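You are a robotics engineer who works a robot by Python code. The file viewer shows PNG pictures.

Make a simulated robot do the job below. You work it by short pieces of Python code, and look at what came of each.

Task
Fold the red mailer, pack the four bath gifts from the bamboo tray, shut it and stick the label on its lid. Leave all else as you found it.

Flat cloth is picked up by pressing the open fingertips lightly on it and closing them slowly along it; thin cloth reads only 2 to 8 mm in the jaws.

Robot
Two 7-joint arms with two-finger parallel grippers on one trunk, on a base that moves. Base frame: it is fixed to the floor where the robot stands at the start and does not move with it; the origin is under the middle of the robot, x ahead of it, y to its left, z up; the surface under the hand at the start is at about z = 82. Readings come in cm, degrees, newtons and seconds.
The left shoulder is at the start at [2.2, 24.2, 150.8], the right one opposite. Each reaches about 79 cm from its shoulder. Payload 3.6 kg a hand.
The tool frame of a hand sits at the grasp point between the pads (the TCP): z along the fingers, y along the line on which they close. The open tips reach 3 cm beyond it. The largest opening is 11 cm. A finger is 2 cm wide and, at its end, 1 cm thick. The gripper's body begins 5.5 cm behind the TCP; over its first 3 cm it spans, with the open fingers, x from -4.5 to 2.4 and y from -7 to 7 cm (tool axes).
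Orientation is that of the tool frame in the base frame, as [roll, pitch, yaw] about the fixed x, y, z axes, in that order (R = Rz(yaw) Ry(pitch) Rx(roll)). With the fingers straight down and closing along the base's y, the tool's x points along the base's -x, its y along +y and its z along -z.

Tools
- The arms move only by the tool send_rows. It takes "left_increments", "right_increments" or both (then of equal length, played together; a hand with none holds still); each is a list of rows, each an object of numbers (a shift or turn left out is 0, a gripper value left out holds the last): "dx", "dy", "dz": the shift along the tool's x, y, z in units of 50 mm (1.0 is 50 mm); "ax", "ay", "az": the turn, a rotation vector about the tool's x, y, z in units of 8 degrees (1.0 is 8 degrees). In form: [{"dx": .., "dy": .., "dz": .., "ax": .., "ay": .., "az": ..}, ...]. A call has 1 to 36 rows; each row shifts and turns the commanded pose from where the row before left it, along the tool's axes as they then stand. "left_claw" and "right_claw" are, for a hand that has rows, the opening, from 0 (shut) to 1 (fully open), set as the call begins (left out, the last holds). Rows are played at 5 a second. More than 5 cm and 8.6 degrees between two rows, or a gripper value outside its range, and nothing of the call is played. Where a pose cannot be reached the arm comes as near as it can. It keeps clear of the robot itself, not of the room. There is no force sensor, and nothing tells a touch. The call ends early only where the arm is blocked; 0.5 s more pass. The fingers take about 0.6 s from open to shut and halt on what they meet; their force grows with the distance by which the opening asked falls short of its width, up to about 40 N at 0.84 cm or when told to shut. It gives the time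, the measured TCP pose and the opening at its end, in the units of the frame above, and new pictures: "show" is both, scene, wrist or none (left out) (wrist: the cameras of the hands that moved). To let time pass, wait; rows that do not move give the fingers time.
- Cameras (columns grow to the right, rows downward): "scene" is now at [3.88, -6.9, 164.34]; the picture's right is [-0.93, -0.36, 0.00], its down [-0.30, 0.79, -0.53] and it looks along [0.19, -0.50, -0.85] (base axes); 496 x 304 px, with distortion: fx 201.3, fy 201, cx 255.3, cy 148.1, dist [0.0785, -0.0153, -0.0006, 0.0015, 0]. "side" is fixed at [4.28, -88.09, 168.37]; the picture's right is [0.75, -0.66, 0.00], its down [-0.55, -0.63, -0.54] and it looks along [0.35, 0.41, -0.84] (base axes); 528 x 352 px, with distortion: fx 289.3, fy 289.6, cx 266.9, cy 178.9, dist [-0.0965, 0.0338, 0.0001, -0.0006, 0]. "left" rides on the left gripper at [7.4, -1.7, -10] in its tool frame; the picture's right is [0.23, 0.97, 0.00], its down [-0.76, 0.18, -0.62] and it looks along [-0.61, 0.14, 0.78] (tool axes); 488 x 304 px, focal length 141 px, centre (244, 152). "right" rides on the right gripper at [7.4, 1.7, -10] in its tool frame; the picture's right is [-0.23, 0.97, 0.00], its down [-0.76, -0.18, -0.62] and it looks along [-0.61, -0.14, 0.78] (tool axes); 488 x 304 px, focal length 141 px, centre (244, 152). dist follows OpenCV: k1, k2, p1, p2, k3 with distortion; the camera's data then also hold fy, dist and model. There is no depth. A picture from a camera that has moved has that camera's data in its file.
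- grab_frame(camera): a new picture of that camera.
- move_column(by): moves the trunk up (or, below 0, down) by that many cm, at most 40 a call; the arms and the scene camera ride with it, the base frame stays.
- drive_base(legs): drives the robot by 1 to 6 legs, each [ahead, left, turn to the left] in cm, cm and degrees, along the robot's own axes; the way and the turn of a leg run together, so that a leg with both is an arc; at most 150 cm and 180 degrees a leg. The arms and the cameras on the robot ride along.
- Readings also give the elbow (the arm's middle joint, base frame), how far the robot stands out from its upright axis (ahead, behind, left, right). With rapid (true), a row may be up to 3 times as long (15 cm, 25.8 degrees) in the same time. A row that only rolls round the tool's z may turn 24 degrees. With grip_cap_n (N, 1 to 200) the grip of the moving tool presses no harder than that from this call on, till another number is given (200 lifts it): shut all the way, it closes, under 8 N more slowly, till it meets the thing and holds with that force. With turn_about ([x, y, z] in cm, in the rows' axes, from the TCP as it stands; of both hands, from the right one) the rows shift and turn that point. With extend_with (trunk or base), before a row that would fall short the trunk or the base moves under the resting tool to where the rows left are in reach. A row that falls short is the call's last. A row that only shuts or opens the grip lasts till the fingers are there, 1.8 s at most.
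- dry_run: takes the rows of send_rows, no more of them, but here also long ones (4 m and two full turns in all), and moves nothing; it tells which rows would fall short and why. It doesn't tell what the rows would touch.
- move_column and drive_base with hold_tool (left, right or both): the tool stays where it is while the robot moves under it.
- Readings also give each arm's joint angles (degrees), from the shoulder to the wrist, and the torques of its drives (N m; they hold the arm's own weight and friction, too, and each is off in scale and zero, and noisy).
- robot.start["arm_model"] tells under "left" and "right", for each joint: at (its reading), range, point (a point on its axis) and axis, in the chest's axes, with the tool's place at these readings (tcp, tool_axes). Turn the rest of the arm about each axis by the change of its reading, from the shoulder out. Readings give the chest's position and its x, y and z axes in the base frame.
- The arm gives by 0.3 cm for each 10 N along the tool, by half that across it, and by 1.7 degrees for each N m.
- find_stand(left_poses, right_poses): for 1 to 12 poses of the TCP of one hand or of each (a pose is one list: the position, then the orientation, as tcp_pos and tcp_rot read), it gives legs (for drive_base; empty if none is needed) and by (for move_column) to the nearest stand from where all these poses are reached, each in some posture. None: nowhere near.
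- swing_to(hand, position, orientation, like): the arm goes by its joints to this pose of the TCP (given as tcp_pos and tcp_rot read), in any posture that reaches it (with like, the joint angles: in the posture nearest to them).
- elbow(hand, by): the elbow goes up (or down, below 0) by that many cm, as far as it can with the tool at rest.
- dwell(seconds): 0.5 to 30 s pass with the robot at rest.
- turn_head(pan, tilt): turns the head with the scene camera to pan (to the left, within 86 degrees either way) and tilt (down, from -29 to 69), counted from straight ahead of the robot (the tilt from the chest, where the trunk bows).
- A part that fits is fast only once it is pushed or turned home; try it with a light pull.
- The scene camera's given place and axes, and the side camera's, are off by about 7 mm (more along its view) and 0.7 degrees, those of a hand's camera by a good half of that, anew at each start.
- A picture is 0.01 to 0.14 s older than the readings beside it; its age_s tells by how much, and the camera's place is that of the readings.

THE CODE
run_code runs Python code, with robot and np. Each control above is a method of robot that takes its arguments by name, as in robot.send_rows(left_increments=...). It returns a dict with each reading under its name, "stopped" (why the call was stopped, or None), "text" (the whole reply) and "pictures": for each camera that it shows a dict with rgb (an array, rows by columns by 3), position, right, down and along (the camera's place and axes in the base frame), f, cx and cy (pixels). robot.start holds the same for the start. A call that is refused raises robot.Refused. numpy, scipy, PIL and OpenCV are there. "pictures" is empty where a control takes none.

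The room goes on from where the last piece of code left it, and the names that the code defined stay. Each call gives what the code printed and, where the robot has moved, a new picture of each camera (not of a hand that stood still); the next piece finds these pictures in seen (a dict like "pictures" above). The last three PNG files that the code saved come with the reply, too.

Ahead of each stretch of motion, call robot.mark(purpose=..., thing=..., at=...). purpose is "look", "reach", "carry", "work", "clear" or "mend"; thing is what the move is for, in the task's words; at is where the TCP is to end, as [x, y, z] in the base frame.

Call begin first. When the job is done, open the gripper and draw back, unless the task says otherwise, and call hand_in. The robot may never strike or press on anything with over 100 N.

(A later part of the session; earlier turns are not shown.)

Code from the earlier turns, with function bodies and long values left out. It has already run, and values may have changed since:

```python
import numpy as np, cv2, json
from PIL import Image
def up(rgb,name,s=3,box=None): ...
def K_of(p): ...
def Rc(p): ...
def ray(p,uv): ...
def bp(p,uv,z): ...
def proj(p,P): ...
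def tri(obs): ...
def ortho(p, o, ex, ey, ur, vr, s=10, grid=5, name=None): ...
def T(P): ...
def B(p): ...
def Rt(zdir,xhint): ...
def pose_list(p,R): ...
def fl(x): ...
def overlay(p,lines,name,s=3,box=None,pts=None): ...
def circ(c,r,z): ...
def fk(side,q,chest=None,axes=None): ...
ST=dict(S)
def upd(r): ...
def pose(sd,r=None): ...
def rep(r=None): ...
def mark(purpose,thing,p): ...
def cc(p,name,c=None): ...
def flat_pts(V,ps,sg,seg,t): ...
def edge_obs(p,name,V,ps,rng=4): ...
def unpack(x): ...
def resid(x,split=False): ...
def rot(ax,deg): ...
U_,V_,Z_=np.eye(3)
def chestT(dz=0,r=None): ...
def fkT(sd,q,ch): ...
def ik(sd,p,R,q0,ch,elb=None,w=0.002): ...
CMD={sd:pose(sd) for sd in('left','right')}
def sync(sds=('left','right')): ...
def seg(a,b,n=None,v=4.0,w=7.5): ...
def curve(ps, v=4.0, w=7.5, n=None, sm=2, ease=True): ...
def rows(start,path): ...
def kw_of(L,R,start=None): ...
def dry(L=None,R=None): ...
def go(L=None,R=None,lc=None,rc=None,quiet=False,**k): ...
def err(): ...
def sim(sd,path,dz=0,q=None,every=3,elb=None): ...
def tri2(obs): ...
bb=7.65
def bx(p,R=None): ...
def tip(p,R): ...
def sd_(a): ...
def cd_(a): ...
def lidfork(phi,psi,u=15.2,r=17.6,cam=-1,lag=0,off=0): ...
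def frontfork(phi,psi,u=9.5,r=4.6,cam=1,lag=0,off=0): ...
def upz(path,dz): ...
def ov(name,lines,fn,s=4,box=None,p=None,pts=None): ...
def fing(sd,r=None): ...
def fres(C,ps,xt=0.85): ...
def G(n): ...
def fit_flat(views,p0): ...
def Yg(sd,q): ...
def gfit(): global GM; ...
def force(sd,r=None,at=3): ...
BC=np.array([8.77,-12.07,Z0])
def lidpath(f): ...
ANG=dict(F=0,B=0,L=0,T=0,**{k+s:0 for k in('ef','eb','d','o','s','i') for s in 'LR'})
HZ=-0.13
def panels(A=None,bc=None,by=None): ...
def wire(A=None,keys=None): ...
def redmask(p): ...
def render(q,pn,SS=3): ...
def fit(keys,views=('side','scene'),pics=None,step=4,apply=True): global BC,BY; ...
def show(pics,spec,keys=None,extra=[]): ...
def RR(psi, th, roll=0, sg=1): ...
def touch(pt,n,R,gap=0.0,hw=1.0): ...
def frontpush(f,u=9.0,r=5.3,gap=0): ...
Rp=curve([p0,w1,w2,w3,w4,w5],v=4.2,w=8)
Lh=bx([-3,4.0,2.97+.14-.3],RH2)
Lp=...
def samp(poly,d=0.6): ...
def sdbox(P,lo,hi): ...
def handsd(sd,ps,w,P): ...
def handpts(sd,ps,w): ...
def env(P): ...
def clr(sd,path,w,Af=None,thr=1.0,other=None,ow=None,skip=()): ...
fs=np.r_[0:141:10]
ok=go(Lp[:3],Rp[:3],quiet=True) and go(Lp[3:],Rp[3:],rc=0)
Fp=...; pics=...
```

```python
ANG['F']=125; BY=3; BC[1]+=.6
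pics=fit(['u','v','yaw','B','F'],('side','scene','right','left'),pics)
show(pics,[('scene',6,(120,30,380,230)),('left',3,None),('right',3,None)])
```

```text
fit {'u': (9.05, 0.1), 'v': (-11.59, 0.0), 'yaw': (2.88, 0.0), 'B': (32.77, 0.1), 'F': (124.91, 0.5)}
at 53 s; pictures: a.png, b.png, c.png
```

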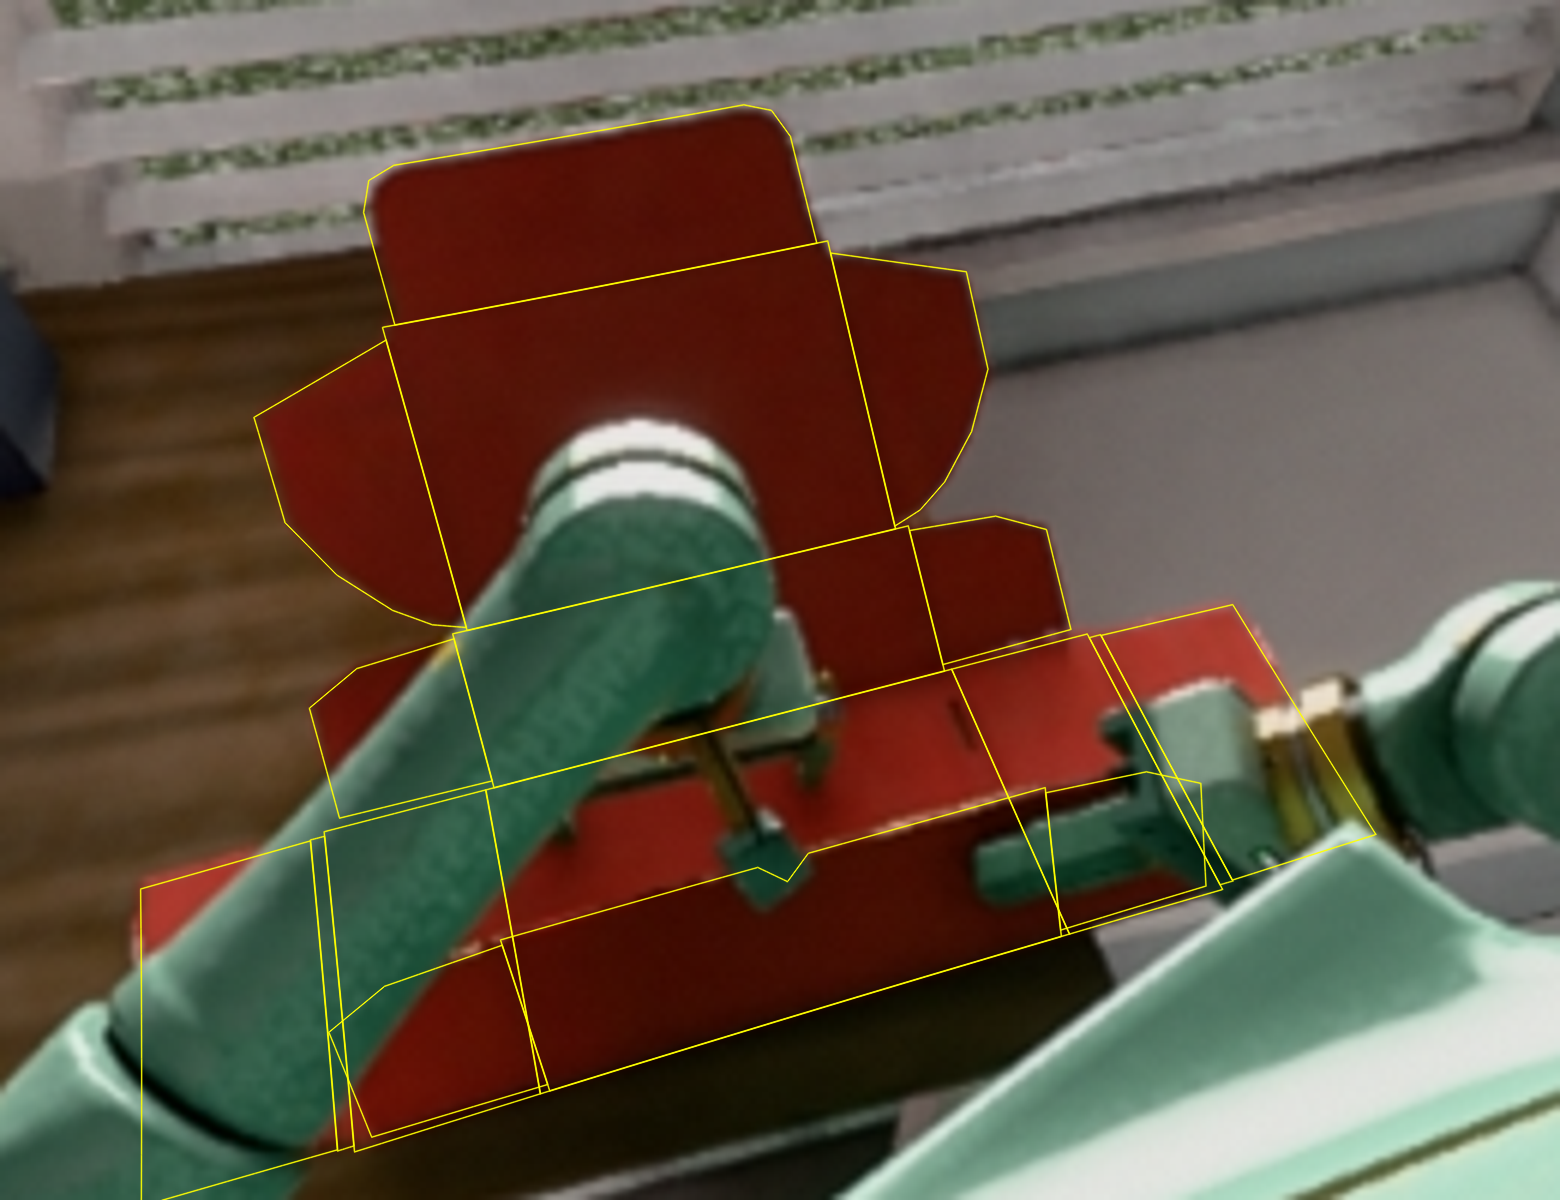

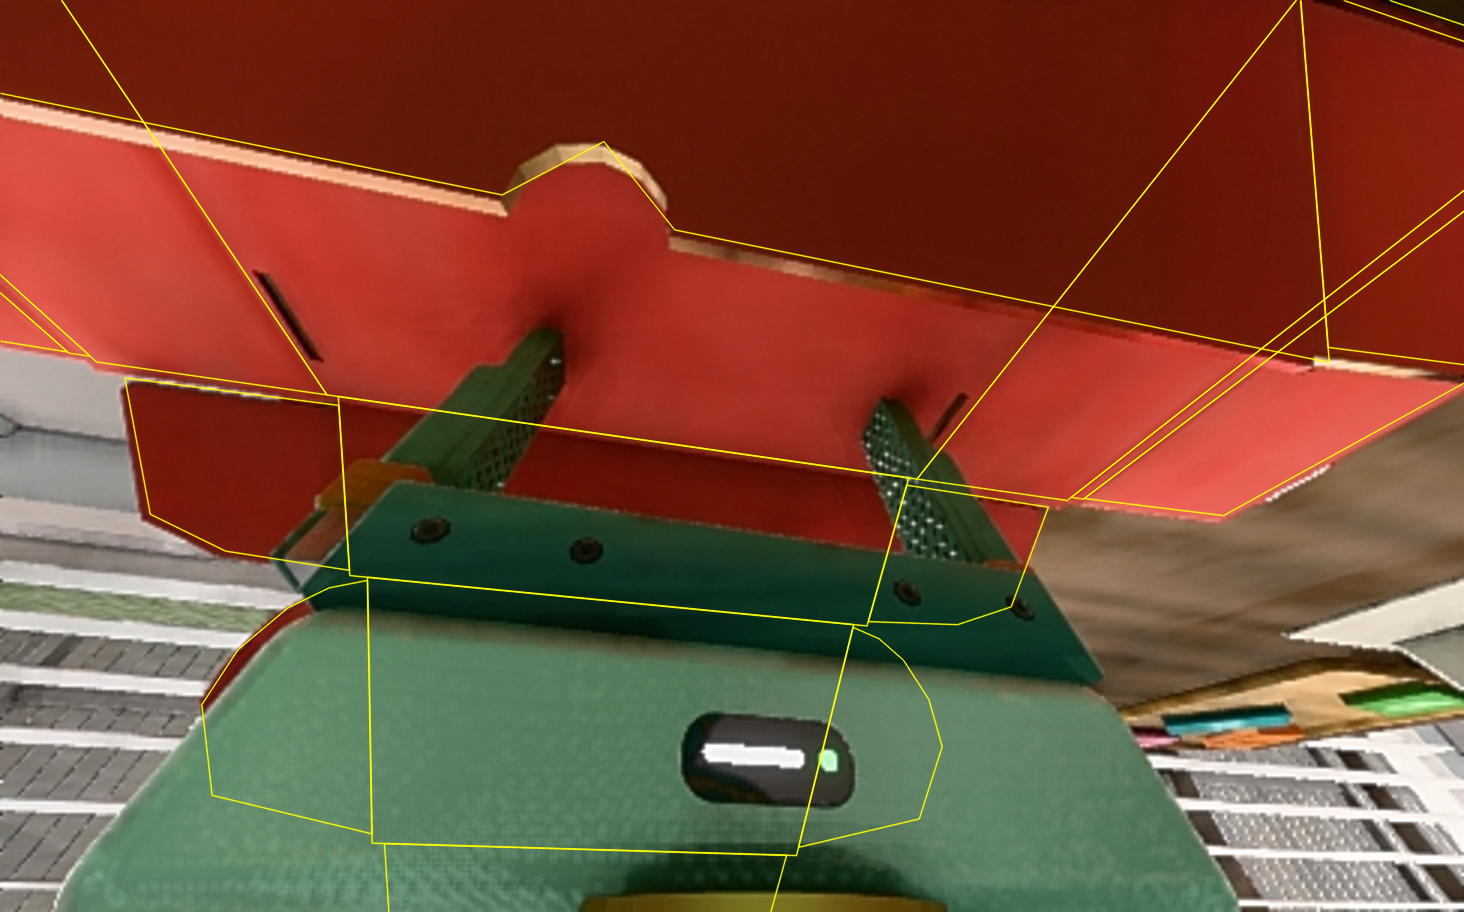

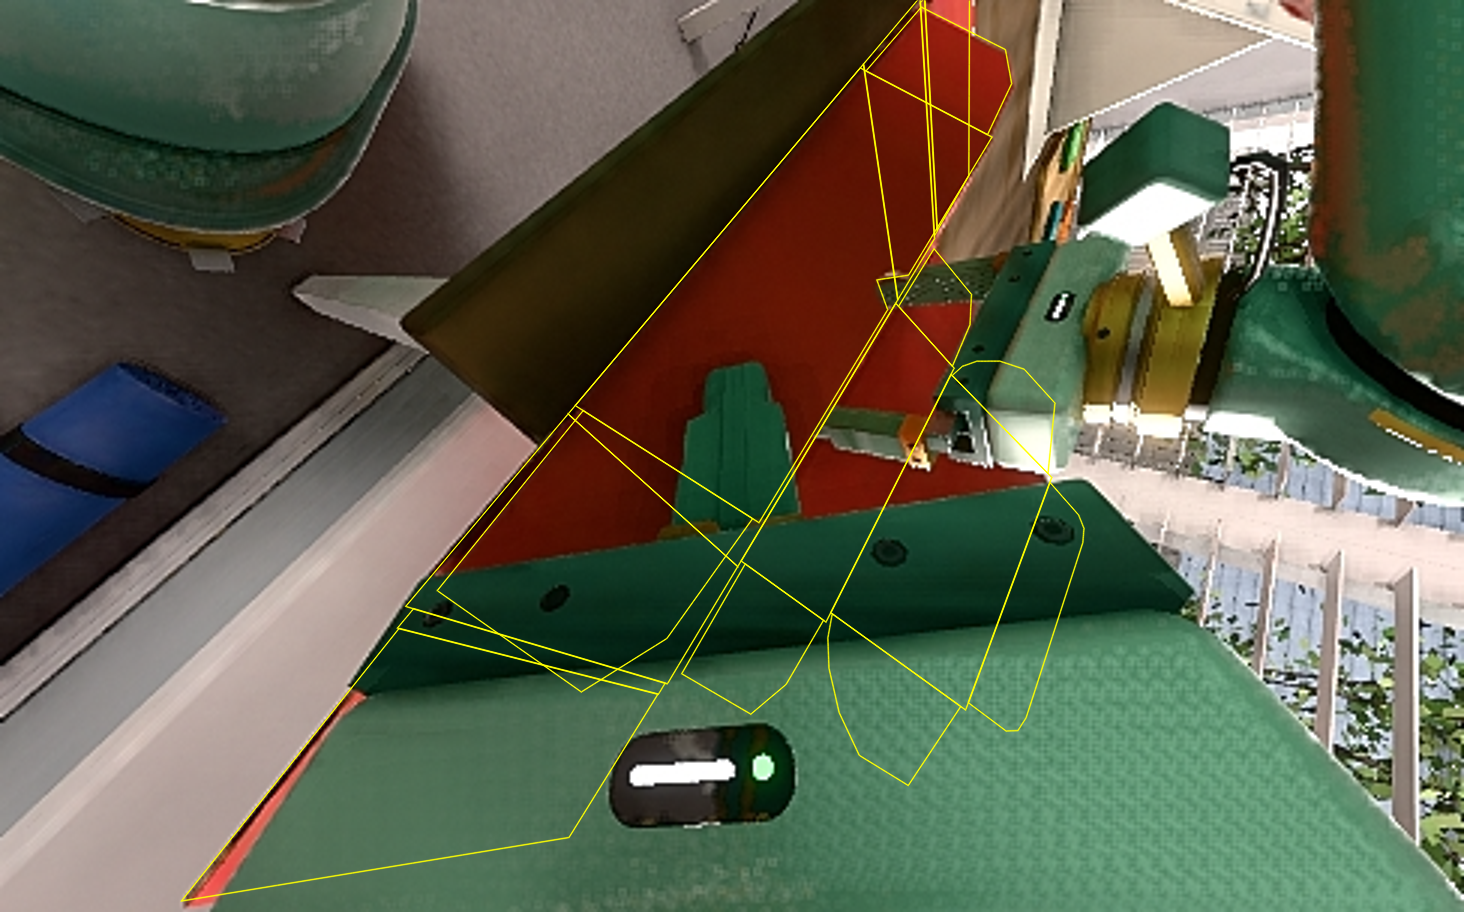

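```python
def frontpush(f,u=8.7,r=5.6,gap=0):
    R=rot(Z_,-BY)@RR(np.interp(f,[0,45,90,126,170],[45,36,25,15,12]),np.interp(f,[0,20,45,90,126,170],[0,2,12,25,40,46]))
    return touch([u,-bb-r*cd_(f),HZ+r*sd_(f)],[0,-sd_(f),-cd_(f)],R,gap)
print(CMD['right'][0],frontpush(126)[0],frontpush(130)[0])
Fp=[frontpush(f) for f in (133,140,146,152)]
mark('work','red mailer front wall',Fp[-1][0])
if dry(None,Fp):
    go(None,Fp); print(force('left'),force('right'))
    ANG['F']=148
    pics=fit(['u','v','yaw','B','F'],('side','scene','right','left'))
    show(pics,[('left',2.5,None)])
```

```text
[ 19.98 -17.06   6.38] [ 20.22 -17.07   7.26] [ 20.19 -16.7    7.11]
dry: every row is in reach
left t 53.7 p [ 5.91 -8.24  3.31] err [ 0.14 -0.17  0.27] rerr [0.5  0.1  0.17] w 11.0 elb [-16. -29.  17.] q [  47.  -15.  -68.   78.   69. -124.   95.] tq [ 6.09 -4.74  1.67  3.05  0.87 -0.14 -0.1 ]
right t 53.7 p [ 19.85 -15.43   6.02] err [-0.17 -0.55  0.23] rerr [0.06 0.24 0.23] w 0.0 elb [ 52. -41.  22.] q [-41.  42.  15. 139.  86. -61.  61.] tq [ 0.61  5.04  5.01  1.37 -1.01  0.41 -0.06]
[1.07 6.84 6.29] [ 0.93 -7.29  7.5 ]
fit {'u': (9.14, 0.1), 'v': (-11.28, 0.0), 'yaw': (4.79, 0.0), 'B': (29.77, 0.1), 'F': (127.46, 0.4)}
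at 54 s; pictures: scene, right, side, a.png
```

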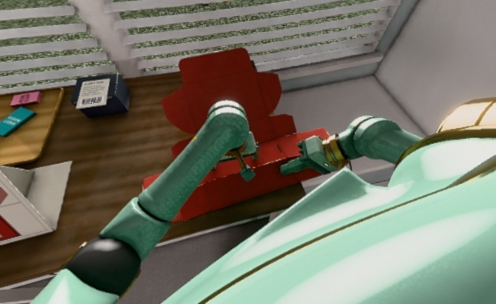

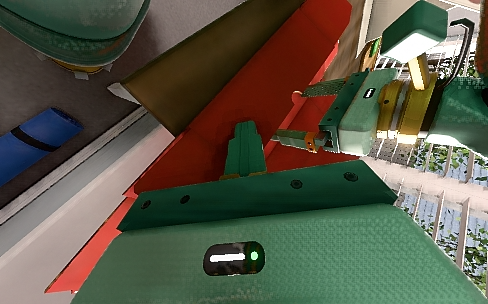

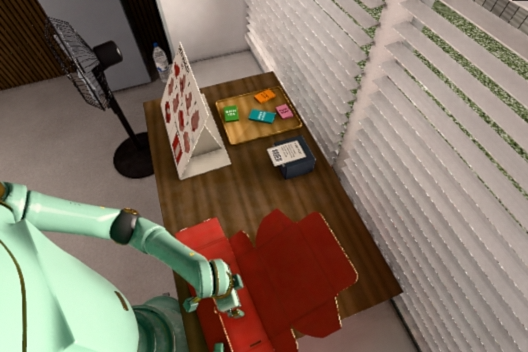

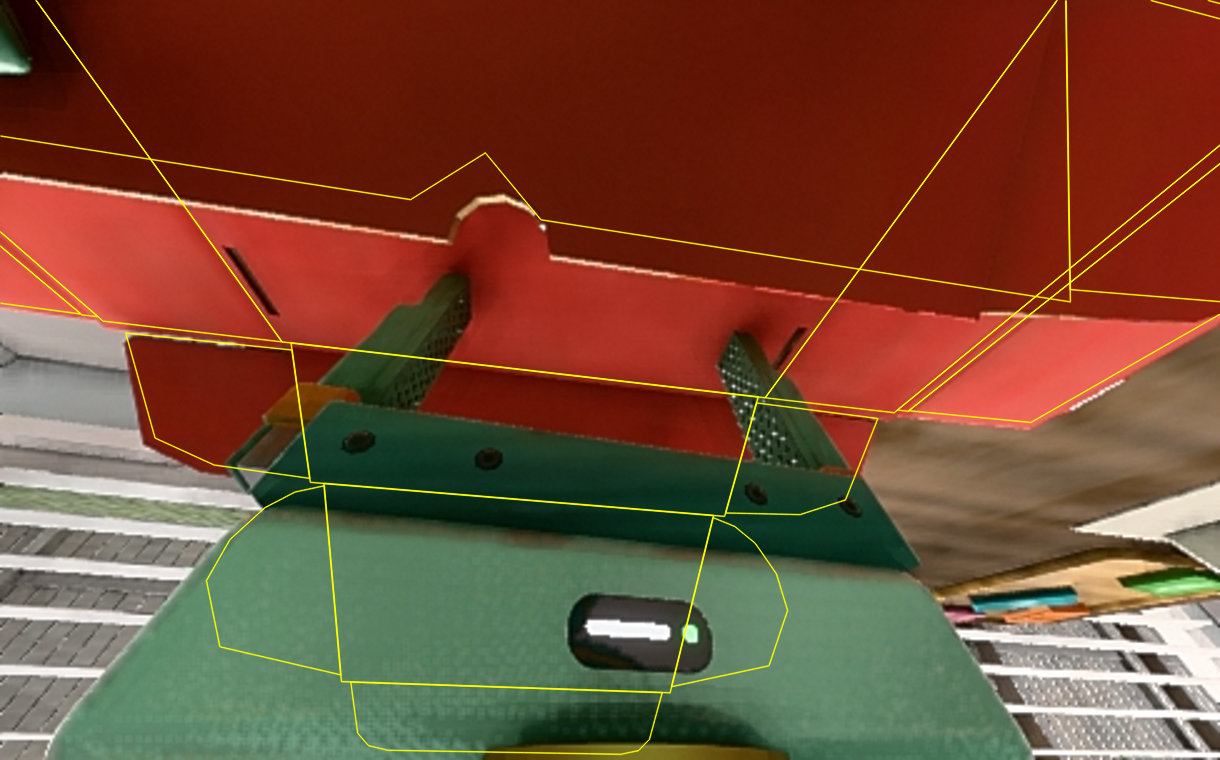

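```python
q=cc(pics['left'],'left')
for F in range(125,155,4):
    A=dict(ANG,F=F); P=panels(A)['F']; print(F,proj(q,B(P[[4,2,1]])).ravel())
print('obs',np.array([450,240,551,256,980,316])/2.5)
pics=fit(['u','v','yaw','B','L','T','tu'],('side','scene'),pics,apply=False)
ANG['F']=137
show(pics,[('side',5,(130,190,380,352)),('scene',6,(120,30,380,230)),('right',3,None)])
```

```text
125 [159.91  74.24 215.13  82.95 437.25 118.01]
129 [165.98  82.12 216.34  89.85 422.04 121.43]
133 [171.18  87.98 217.46  94.93 408.93 123.72]
137 [175.7   92.23 218.49  98.56 397.57 125.08]
141 [179.64  95.19 219.46 101.03 387.7  125.69]
145 [183.12  97.1  220.38 102.53 379.09 125.66]
149 [186.21  98.16 221.24 103.24 371.57 125.09]
153 [188.97  98.49 222.06 103.3  364.99 124.07]
obs [180.   96.  220.4 102.4 392.  126.4]
fit {'u': (8.86, 0.1), 'v': (-11.39, 0.1), 'yaw': (4.14, 0.1), 'B': (31.37, 0.1), 'L': (-1.63, 0.2), 'T': (-5.63, 0.5), 'tu': (2.63, 0.1)}
at 54 s; pictures: a.png, b.png, c.png
```

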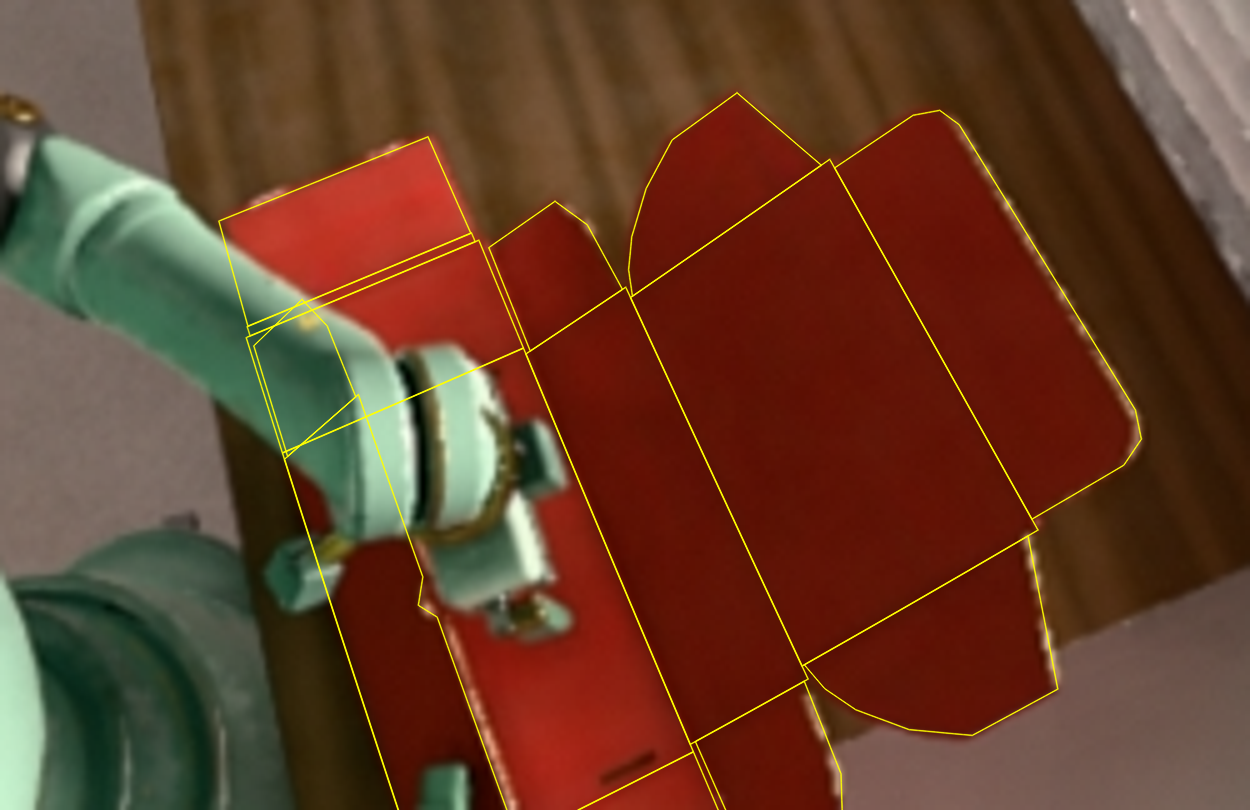

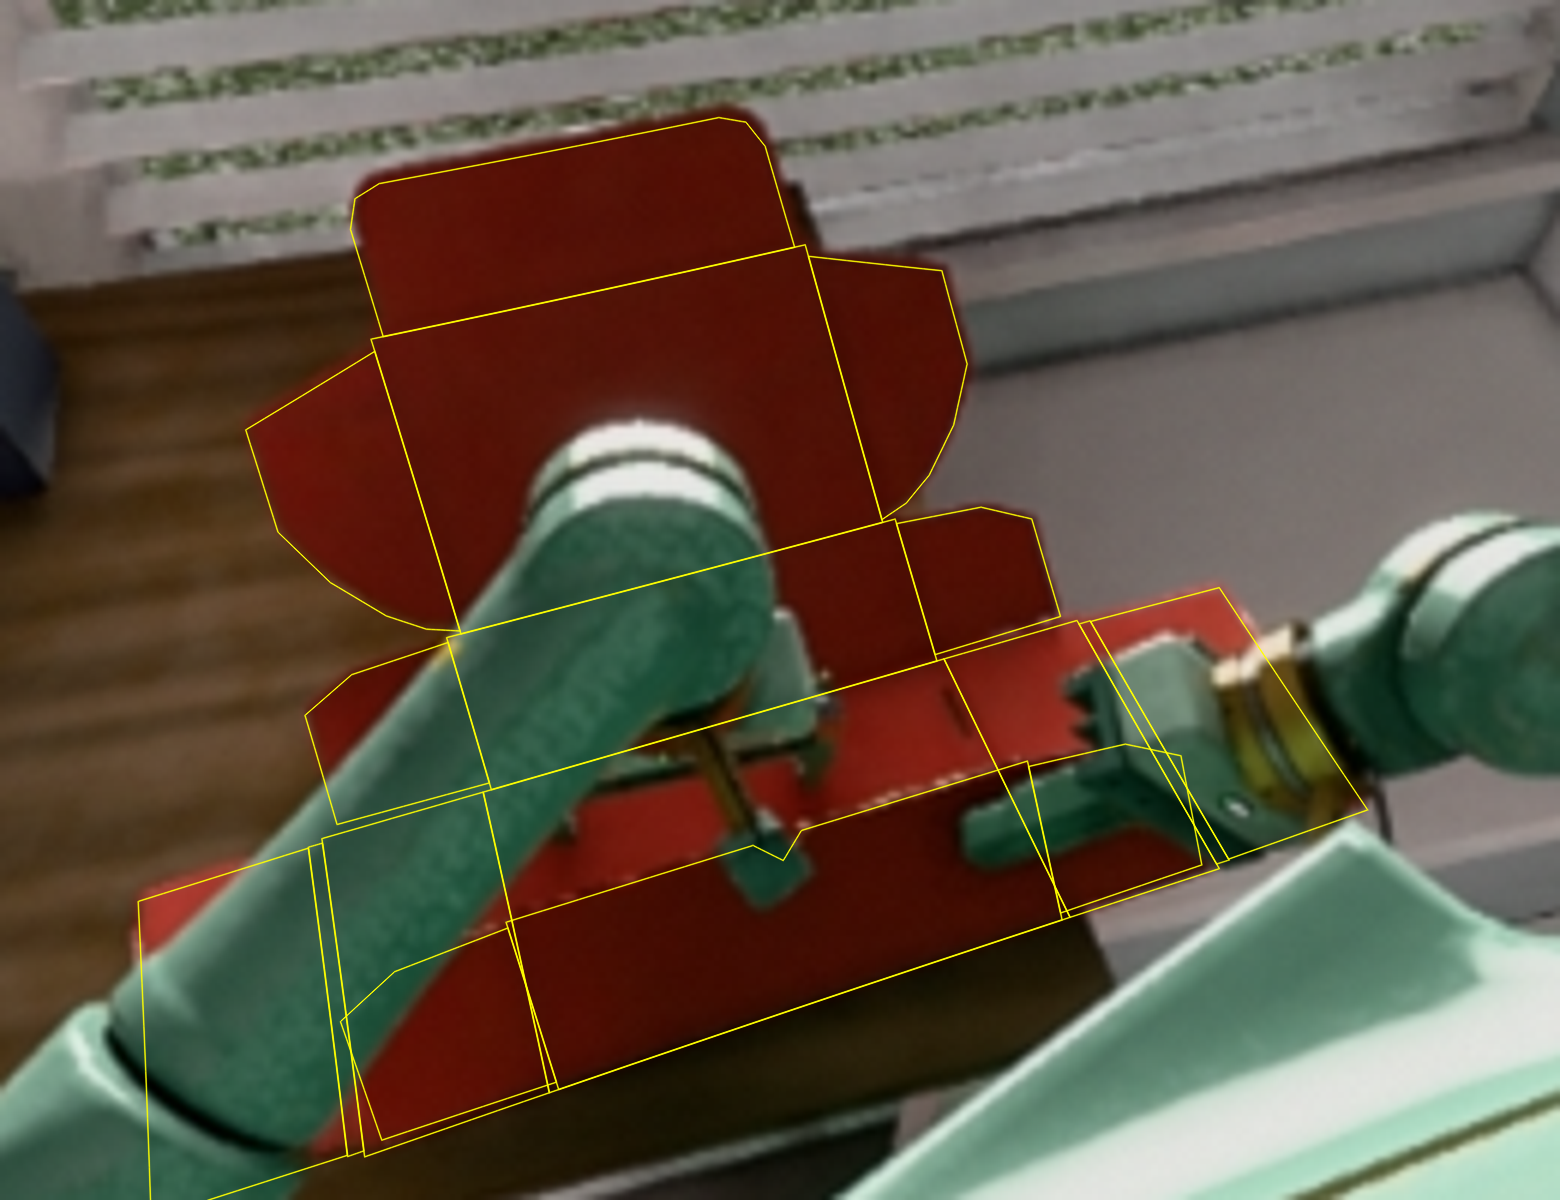

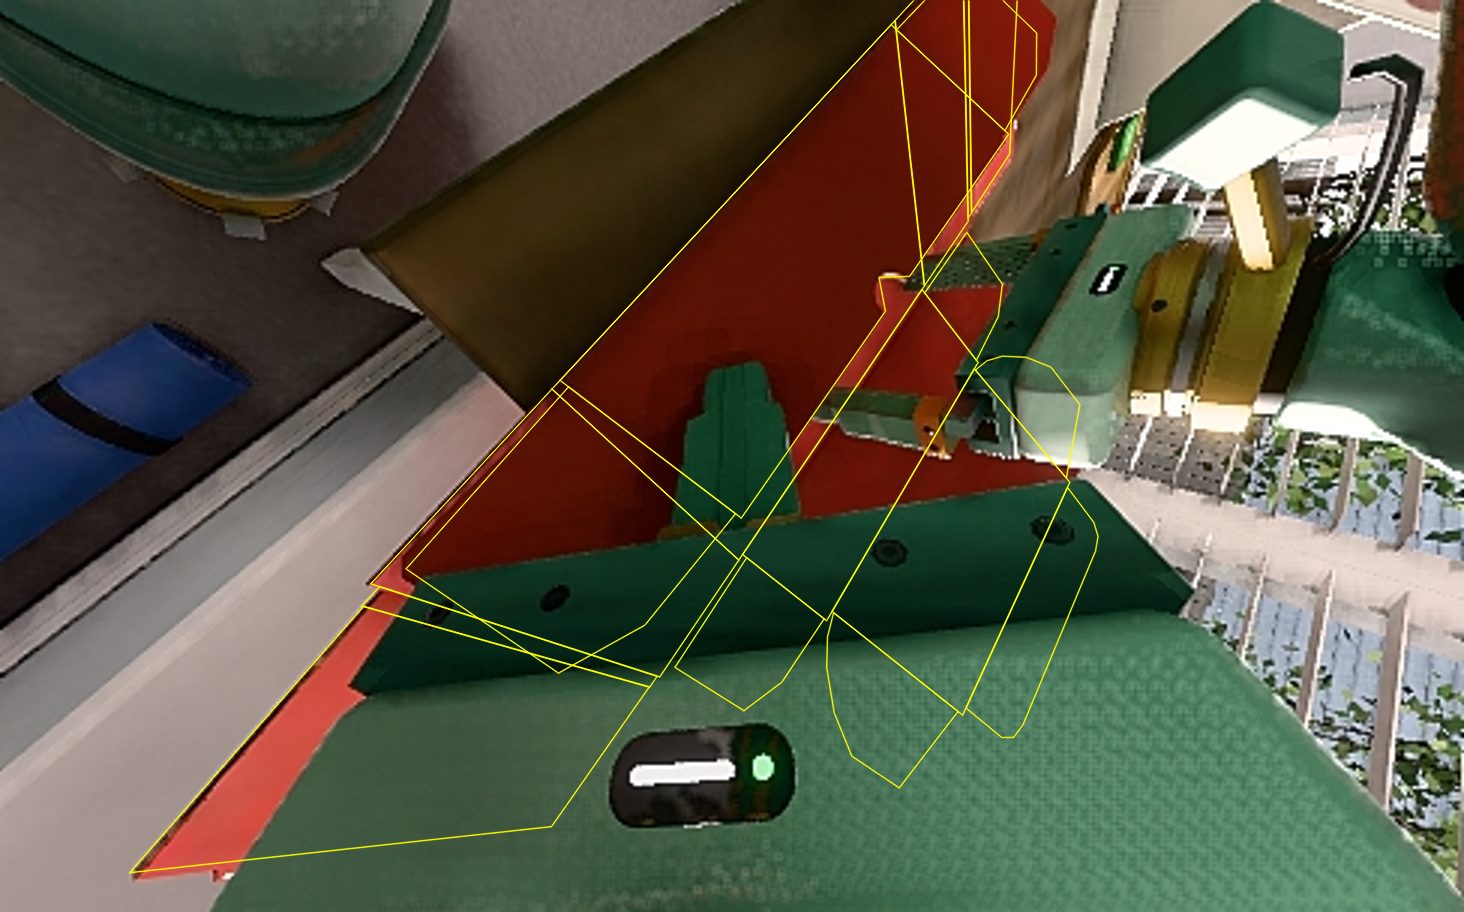

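```python
Fp=[frontpush(f,gap=g) for f,g in ((142,0),(132,.1),(120,.2),(108,.3),(96,.3),(84,.3),(72,.3),(62,.3),(54,.3),(50,.3))]
mark('clear','red mailer front wall',Fp[-1][0])
if dry(None,Fp):
    go(None,Fp); print(force('left'),force('right'))
    ANG['F']=60
    pics=fit(['u','v','yaw','B','F','L'],('side','scene','right','left'))
    show(pics,[('scene',6,(120,30,380,230)),('left',2.5,None),('right',2.5,None)])
```

```text
dry: every row is in reach
left t 56.8 p [ 5.92 -8.22  3.3 ] err [ 0.14 -0.15  0.26] rerr [0.3  0.   0.26] w 10.95 elb [-16. -29.  17.] q [  47.  -15.  -68.   78.   69. -124.   95.] tq [ 6.5  -4.79  1.66  2.47  0.56  0.06 -0.17]
right t 56.8 p [ 21.35 -25.     3.66] err [ 0.09 -0.23 -0.3 ] rerr [ 0.33 -0.05  0.28] w 0.0 elb [ 38. -60.  24.] q [-60.   1.  18. 126. 132. -58. -12.] tq [-6.08  0.39  2.09  4.69  0.77 -0.2  -0.01]
[-0.4   3.35  9.04] [-2.71  2.15 -2.03]
fit {'u': (9.06, 0.1), 'v': (-10.97, 0.0), 'yaw': (5.4, 0.0), 'B': (37.52, 0.1), 'F': (69.62, 0.2), 'L': (-9.55, 0.1)}
at 57 s; pictures: scene, right, side, a.png, b.png, c.png
```

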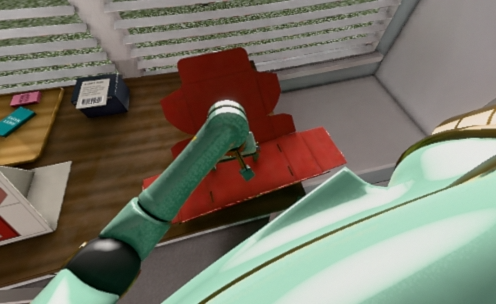

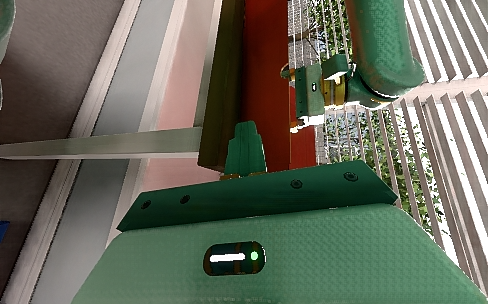

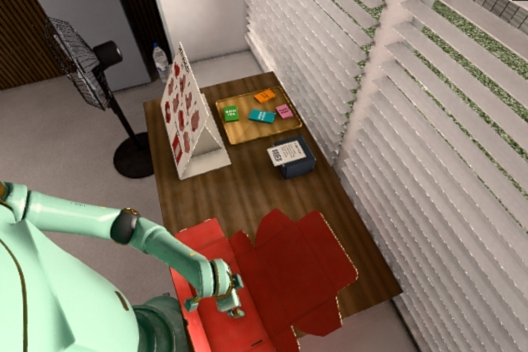

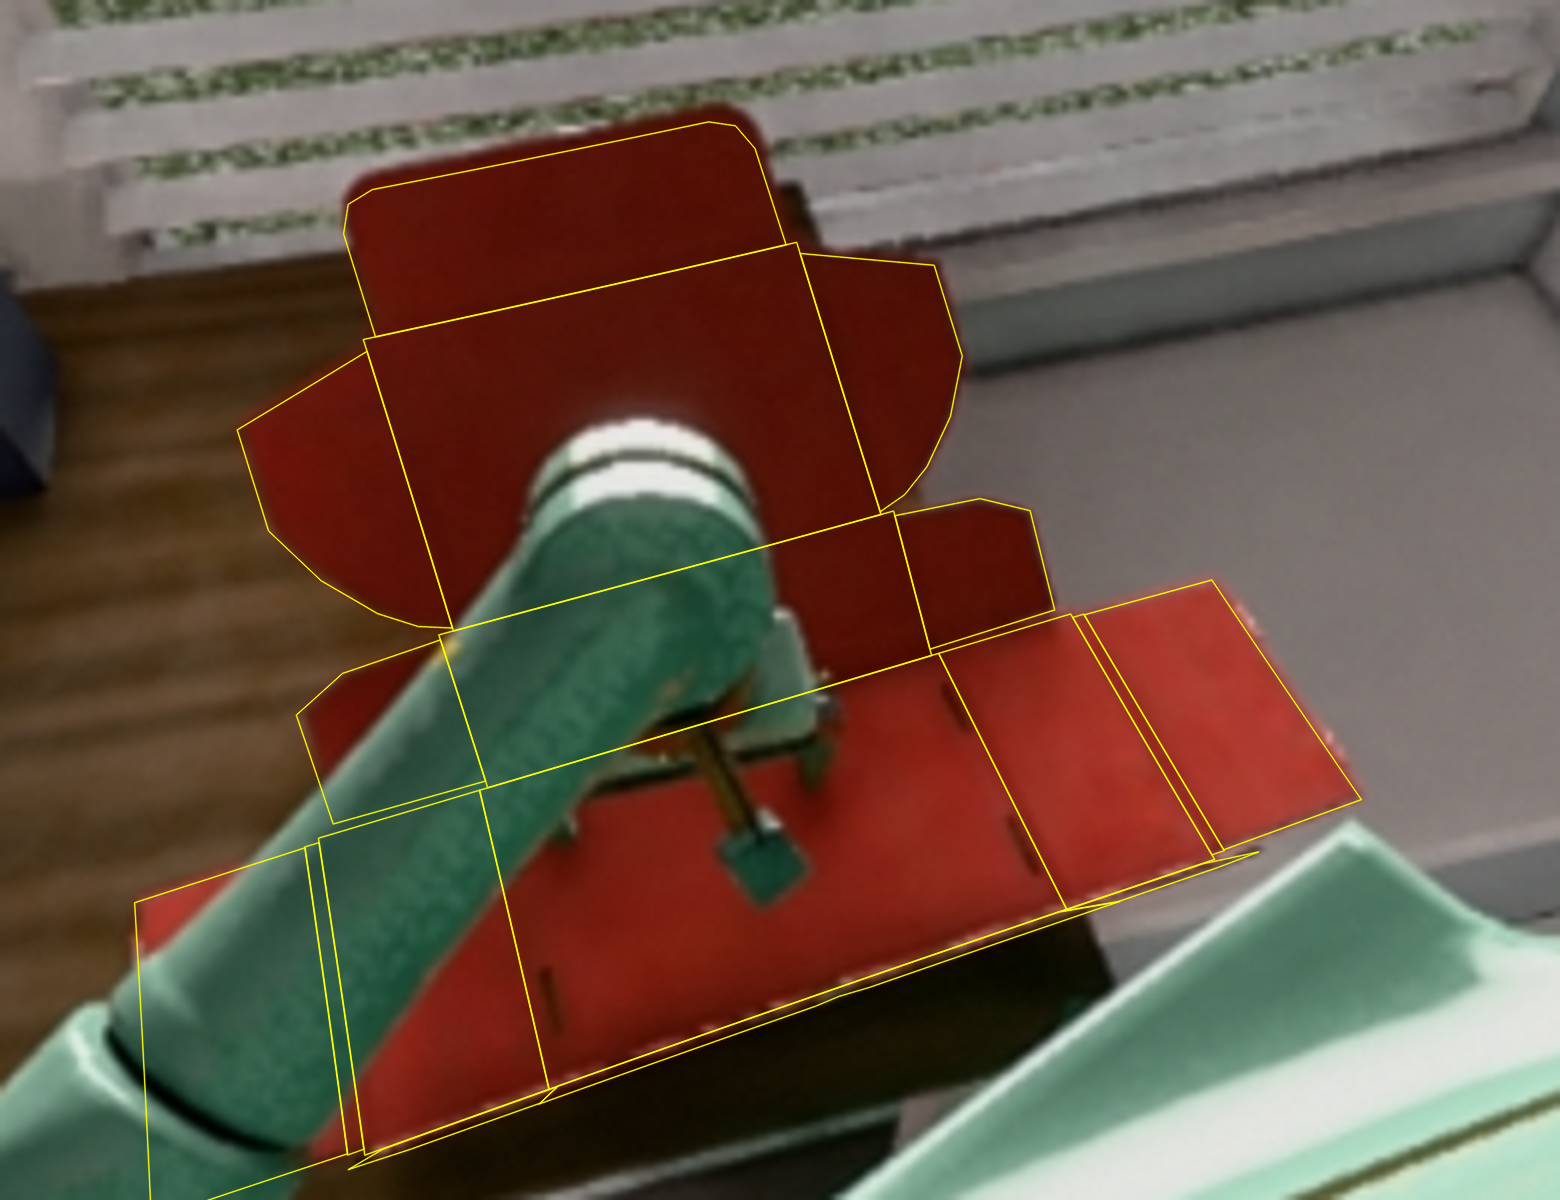

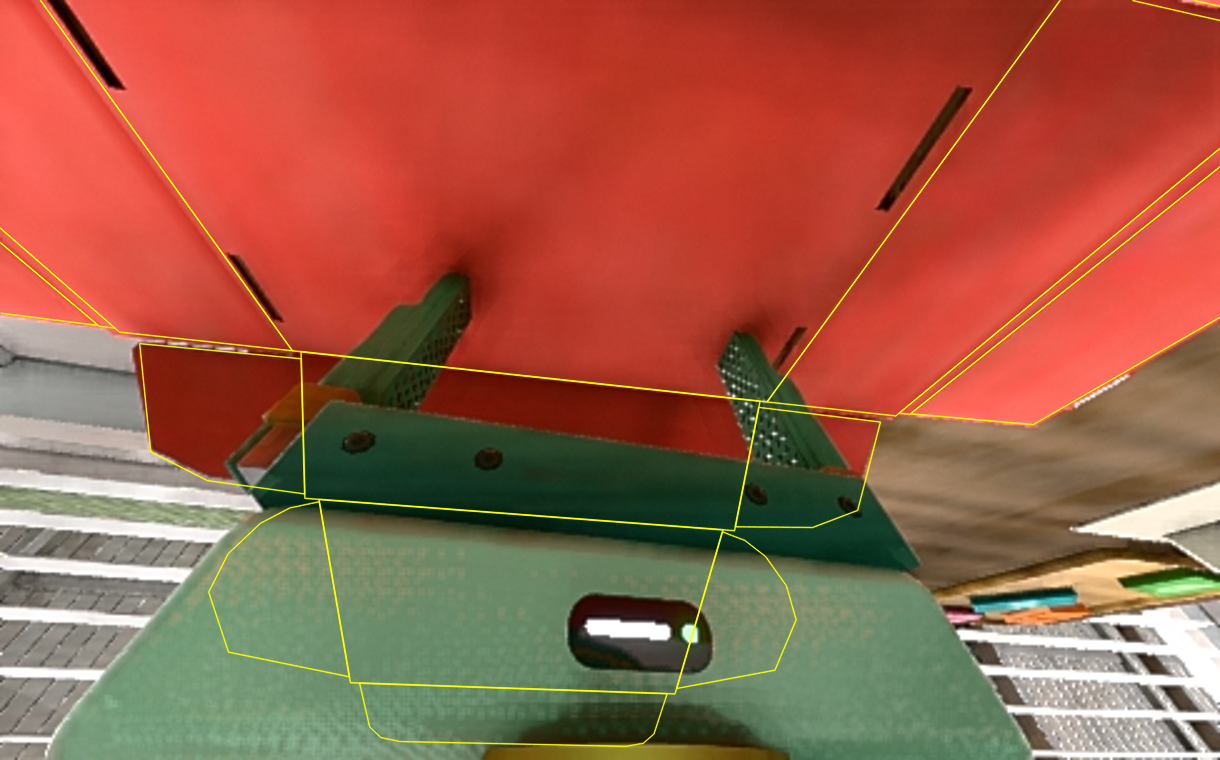

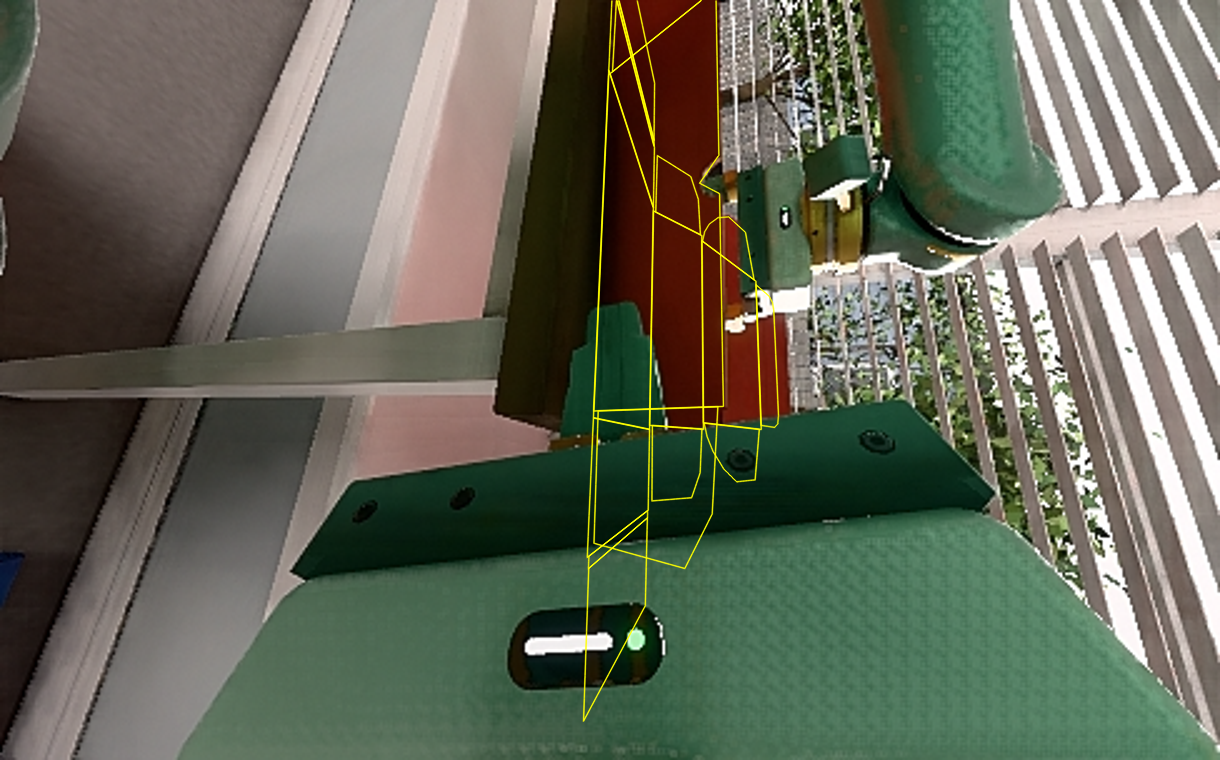

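```python
def redmask(p):
    im=np.asarray(p['rgb']).astype(float); r,g,b=im[...,0]+3,im[...,1]+3,im[...,2]+3
    h=np.clip((g-b)/np.maximum(r-b,1),-1,1); s=(r-np.minimum(g,b))/r
    red=np.clip((.33-h)/.14,0,1)*np.clip((s-.25)/.2,0,1)
    unk=cv2.dilate(((g>r*1.04)|(r<22)).astype(np.uint8),np.ones((3,3),np.uint8))>0
    return red,~unk
ANG.update(B=35,L=0,T=-2)
pics=fit(['u','v','yaw','B','F','L','T'],('side','scene','right','left'),pics)
ms=[np.where(redmask(pics[n])[1],redmask(pics[n])[0]*255,100)[:304,:488] for n in('side','scene','right','left')]
Image.fromarray(np.block([[ms[0],ms[1]],[ms[2],ms[3]]]).astype(np.uint8)).save('m.png')
show(pics,[('side',5,(130,190,380,352))])
```

```text
fit {'u': (9.18, 0.1), 'v': (-10.99, 0.0), 'yaw': (5.3, 0.0), 'B': (36.24, 0.1), 'F': (71.22, 0.2), 'L': (-4.45, 0.1), 'T': (-0.95, 0.5)}
at 57 s; pictures: m.png, a.png
```

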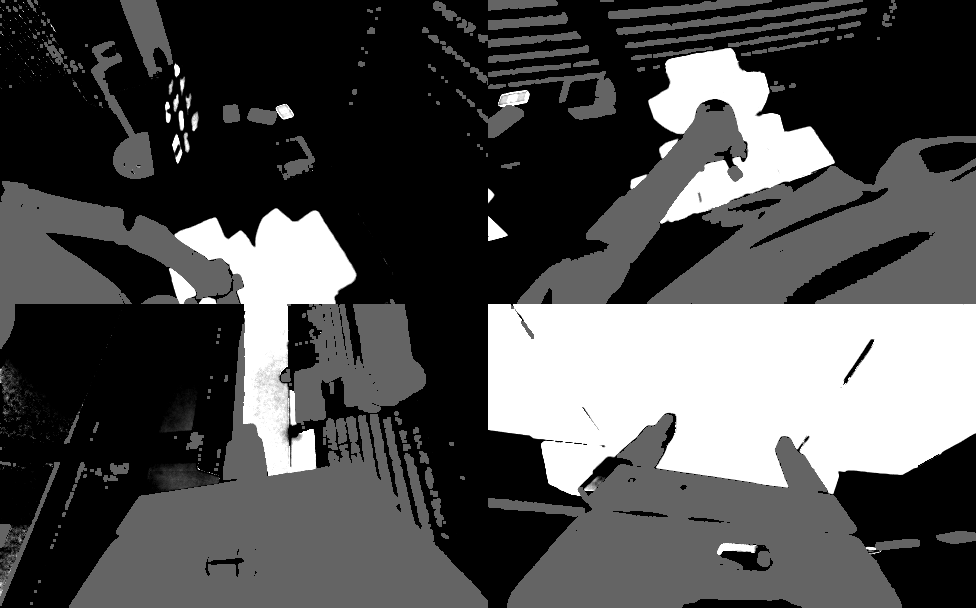

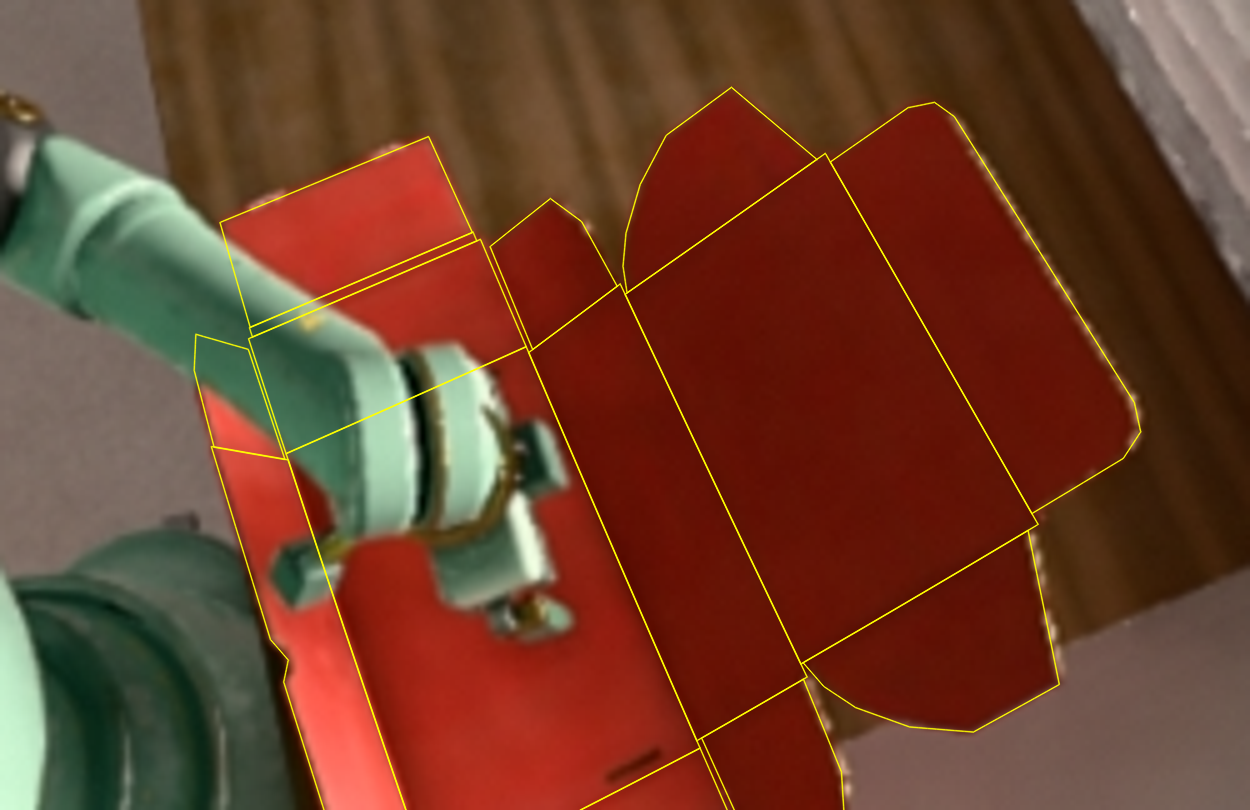

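```python
def frontpush(f,u=7.0,r=None,gap=0):
    r=np.interp(f,[70,100,175],[6.7,6.7,5.8]) if r is None else r
    R=rot(Z_,-BY)@RR(np.interp(f,[0,45,90,126,170],[45,36,25,18,17]),np.interp(f,[0,20,45,90,126,170],[0,2,12,25,38,44]))
    return touch([u,-bb-r*cd_(f),HZ+r*sd_(f)],[0,-sd_(f),-cd_(f)],R,gap)
fs=[62,72,84,96,108,119,130,140,149,157]
Fp=[frontpush(f) for f in fs]
Lp=[(CMD['left'][0]+[0,0,-.5],CMD['left'][1])]
clr('right',Fp+[frontpush(175)],0,lambda i:dict(F=(fs+[175])[i]),thr=.5)
mark('work','red mailer front wall',Fp[-1][0])
if dry(Lp,Fp):
    go(Lp,Fp); print(force('left'),force('right'))
    ANG['F']=150
    pics=fit(['u','v','yaw'],('side','scene','left'))
    show(pics,[('left',2.5,None),('right',2.5,None)]) if 'right' in pics else show(pics,[('left',2.5,None)])
```

```text
0 [ 19.7 -23.9   6.2] fing/F 0.2
1 [ 19.6 -22.7   7.1] fing/F 0.1
2 [ 19.5 -21.2   7.8] fing/F 0.1
3 [ 19.3 -19.5   8.3] fing/F 0.0
4 [ 19.1 -17.8   8.3] fing/F 0.1
5 [ 19.  -16.6   8. ] fing/F 0.1
6 [ 18.8 -15.5   7.6] fing/F 0.1
7 [ 18.7 -14.6   6.9] fing/F 0.0
8 [ 18.6 -14.    6.2] fing/F 0.0
9 [ 18.5 -13.5   5.5] fing/F 0.0
10 [ 18.4 -12.9   3.6] fing/F 0.0
dry: every row is in reach
left t 59.2 p [ 5.91 -8.24  3.29] err [ 0.14 -0.17  0.75] rerr [0.7  0.   0.26] w 10.95 elb [-16. -29.  17.] q [  47.  -15.  -68.   77.   68. -123.   95.] tq [ 1.92 -3.17 -0.21  0.38  1.39  0.39 -0.09]
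right t 59.2 p [ 18.56 -14.27   6.05] err [ 0.06 -0.75  0.6 ] rerr [0.02 0.75 0.49] w 0.0 elb [ 50. -41.  20.] q [-37.  40.  11. 138.  81. -59.  65.] tq [ 0.87  4.92  5.16 -2.06 -2.25 -0.18 -0.06]
[-2.    5.75 18.5 ] [  2.54 -13.11  17.12]
fit {'u': (9.13, 0.1), 'v': (-10.98, 0.0), 'yaw': (5.39, 0.1)}
at 60 s; pictures: scene, right, side, a.png
```

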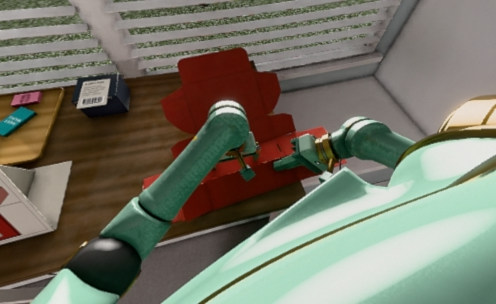

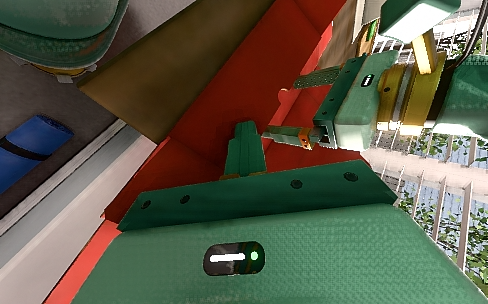

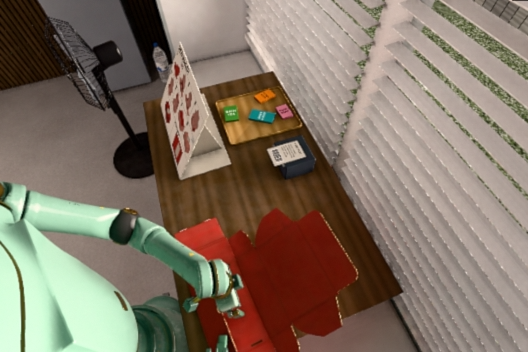

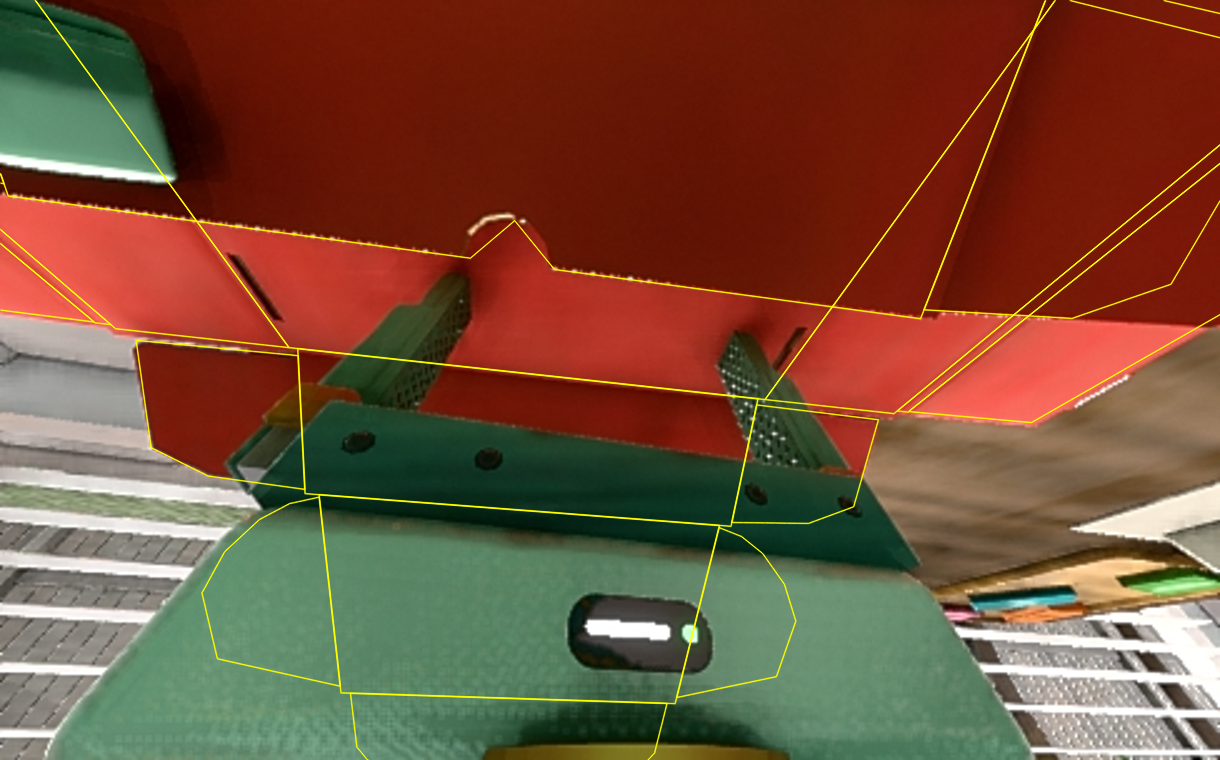

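```python
ANG['F']=147
pics=fit(['F','efL','efR'],('side','scene','right'),seen,apply=False)
up(seen['left']['rgb'],'a.png',5,(290,0,488,190)); up(seen['right']['rgb'],'b.png',4,(40,0,400,304)); ov('scene',wire(None,['F','efL','efR']),'c.png',7,(130,110,370,240));
```

```text
fit {'F': (131.25, 0.8), 'efL': (-12.32, 0.9), 'efR': (0.0, 50.0)}
at 60 s; pictures: a.png, b.png, c.png
```

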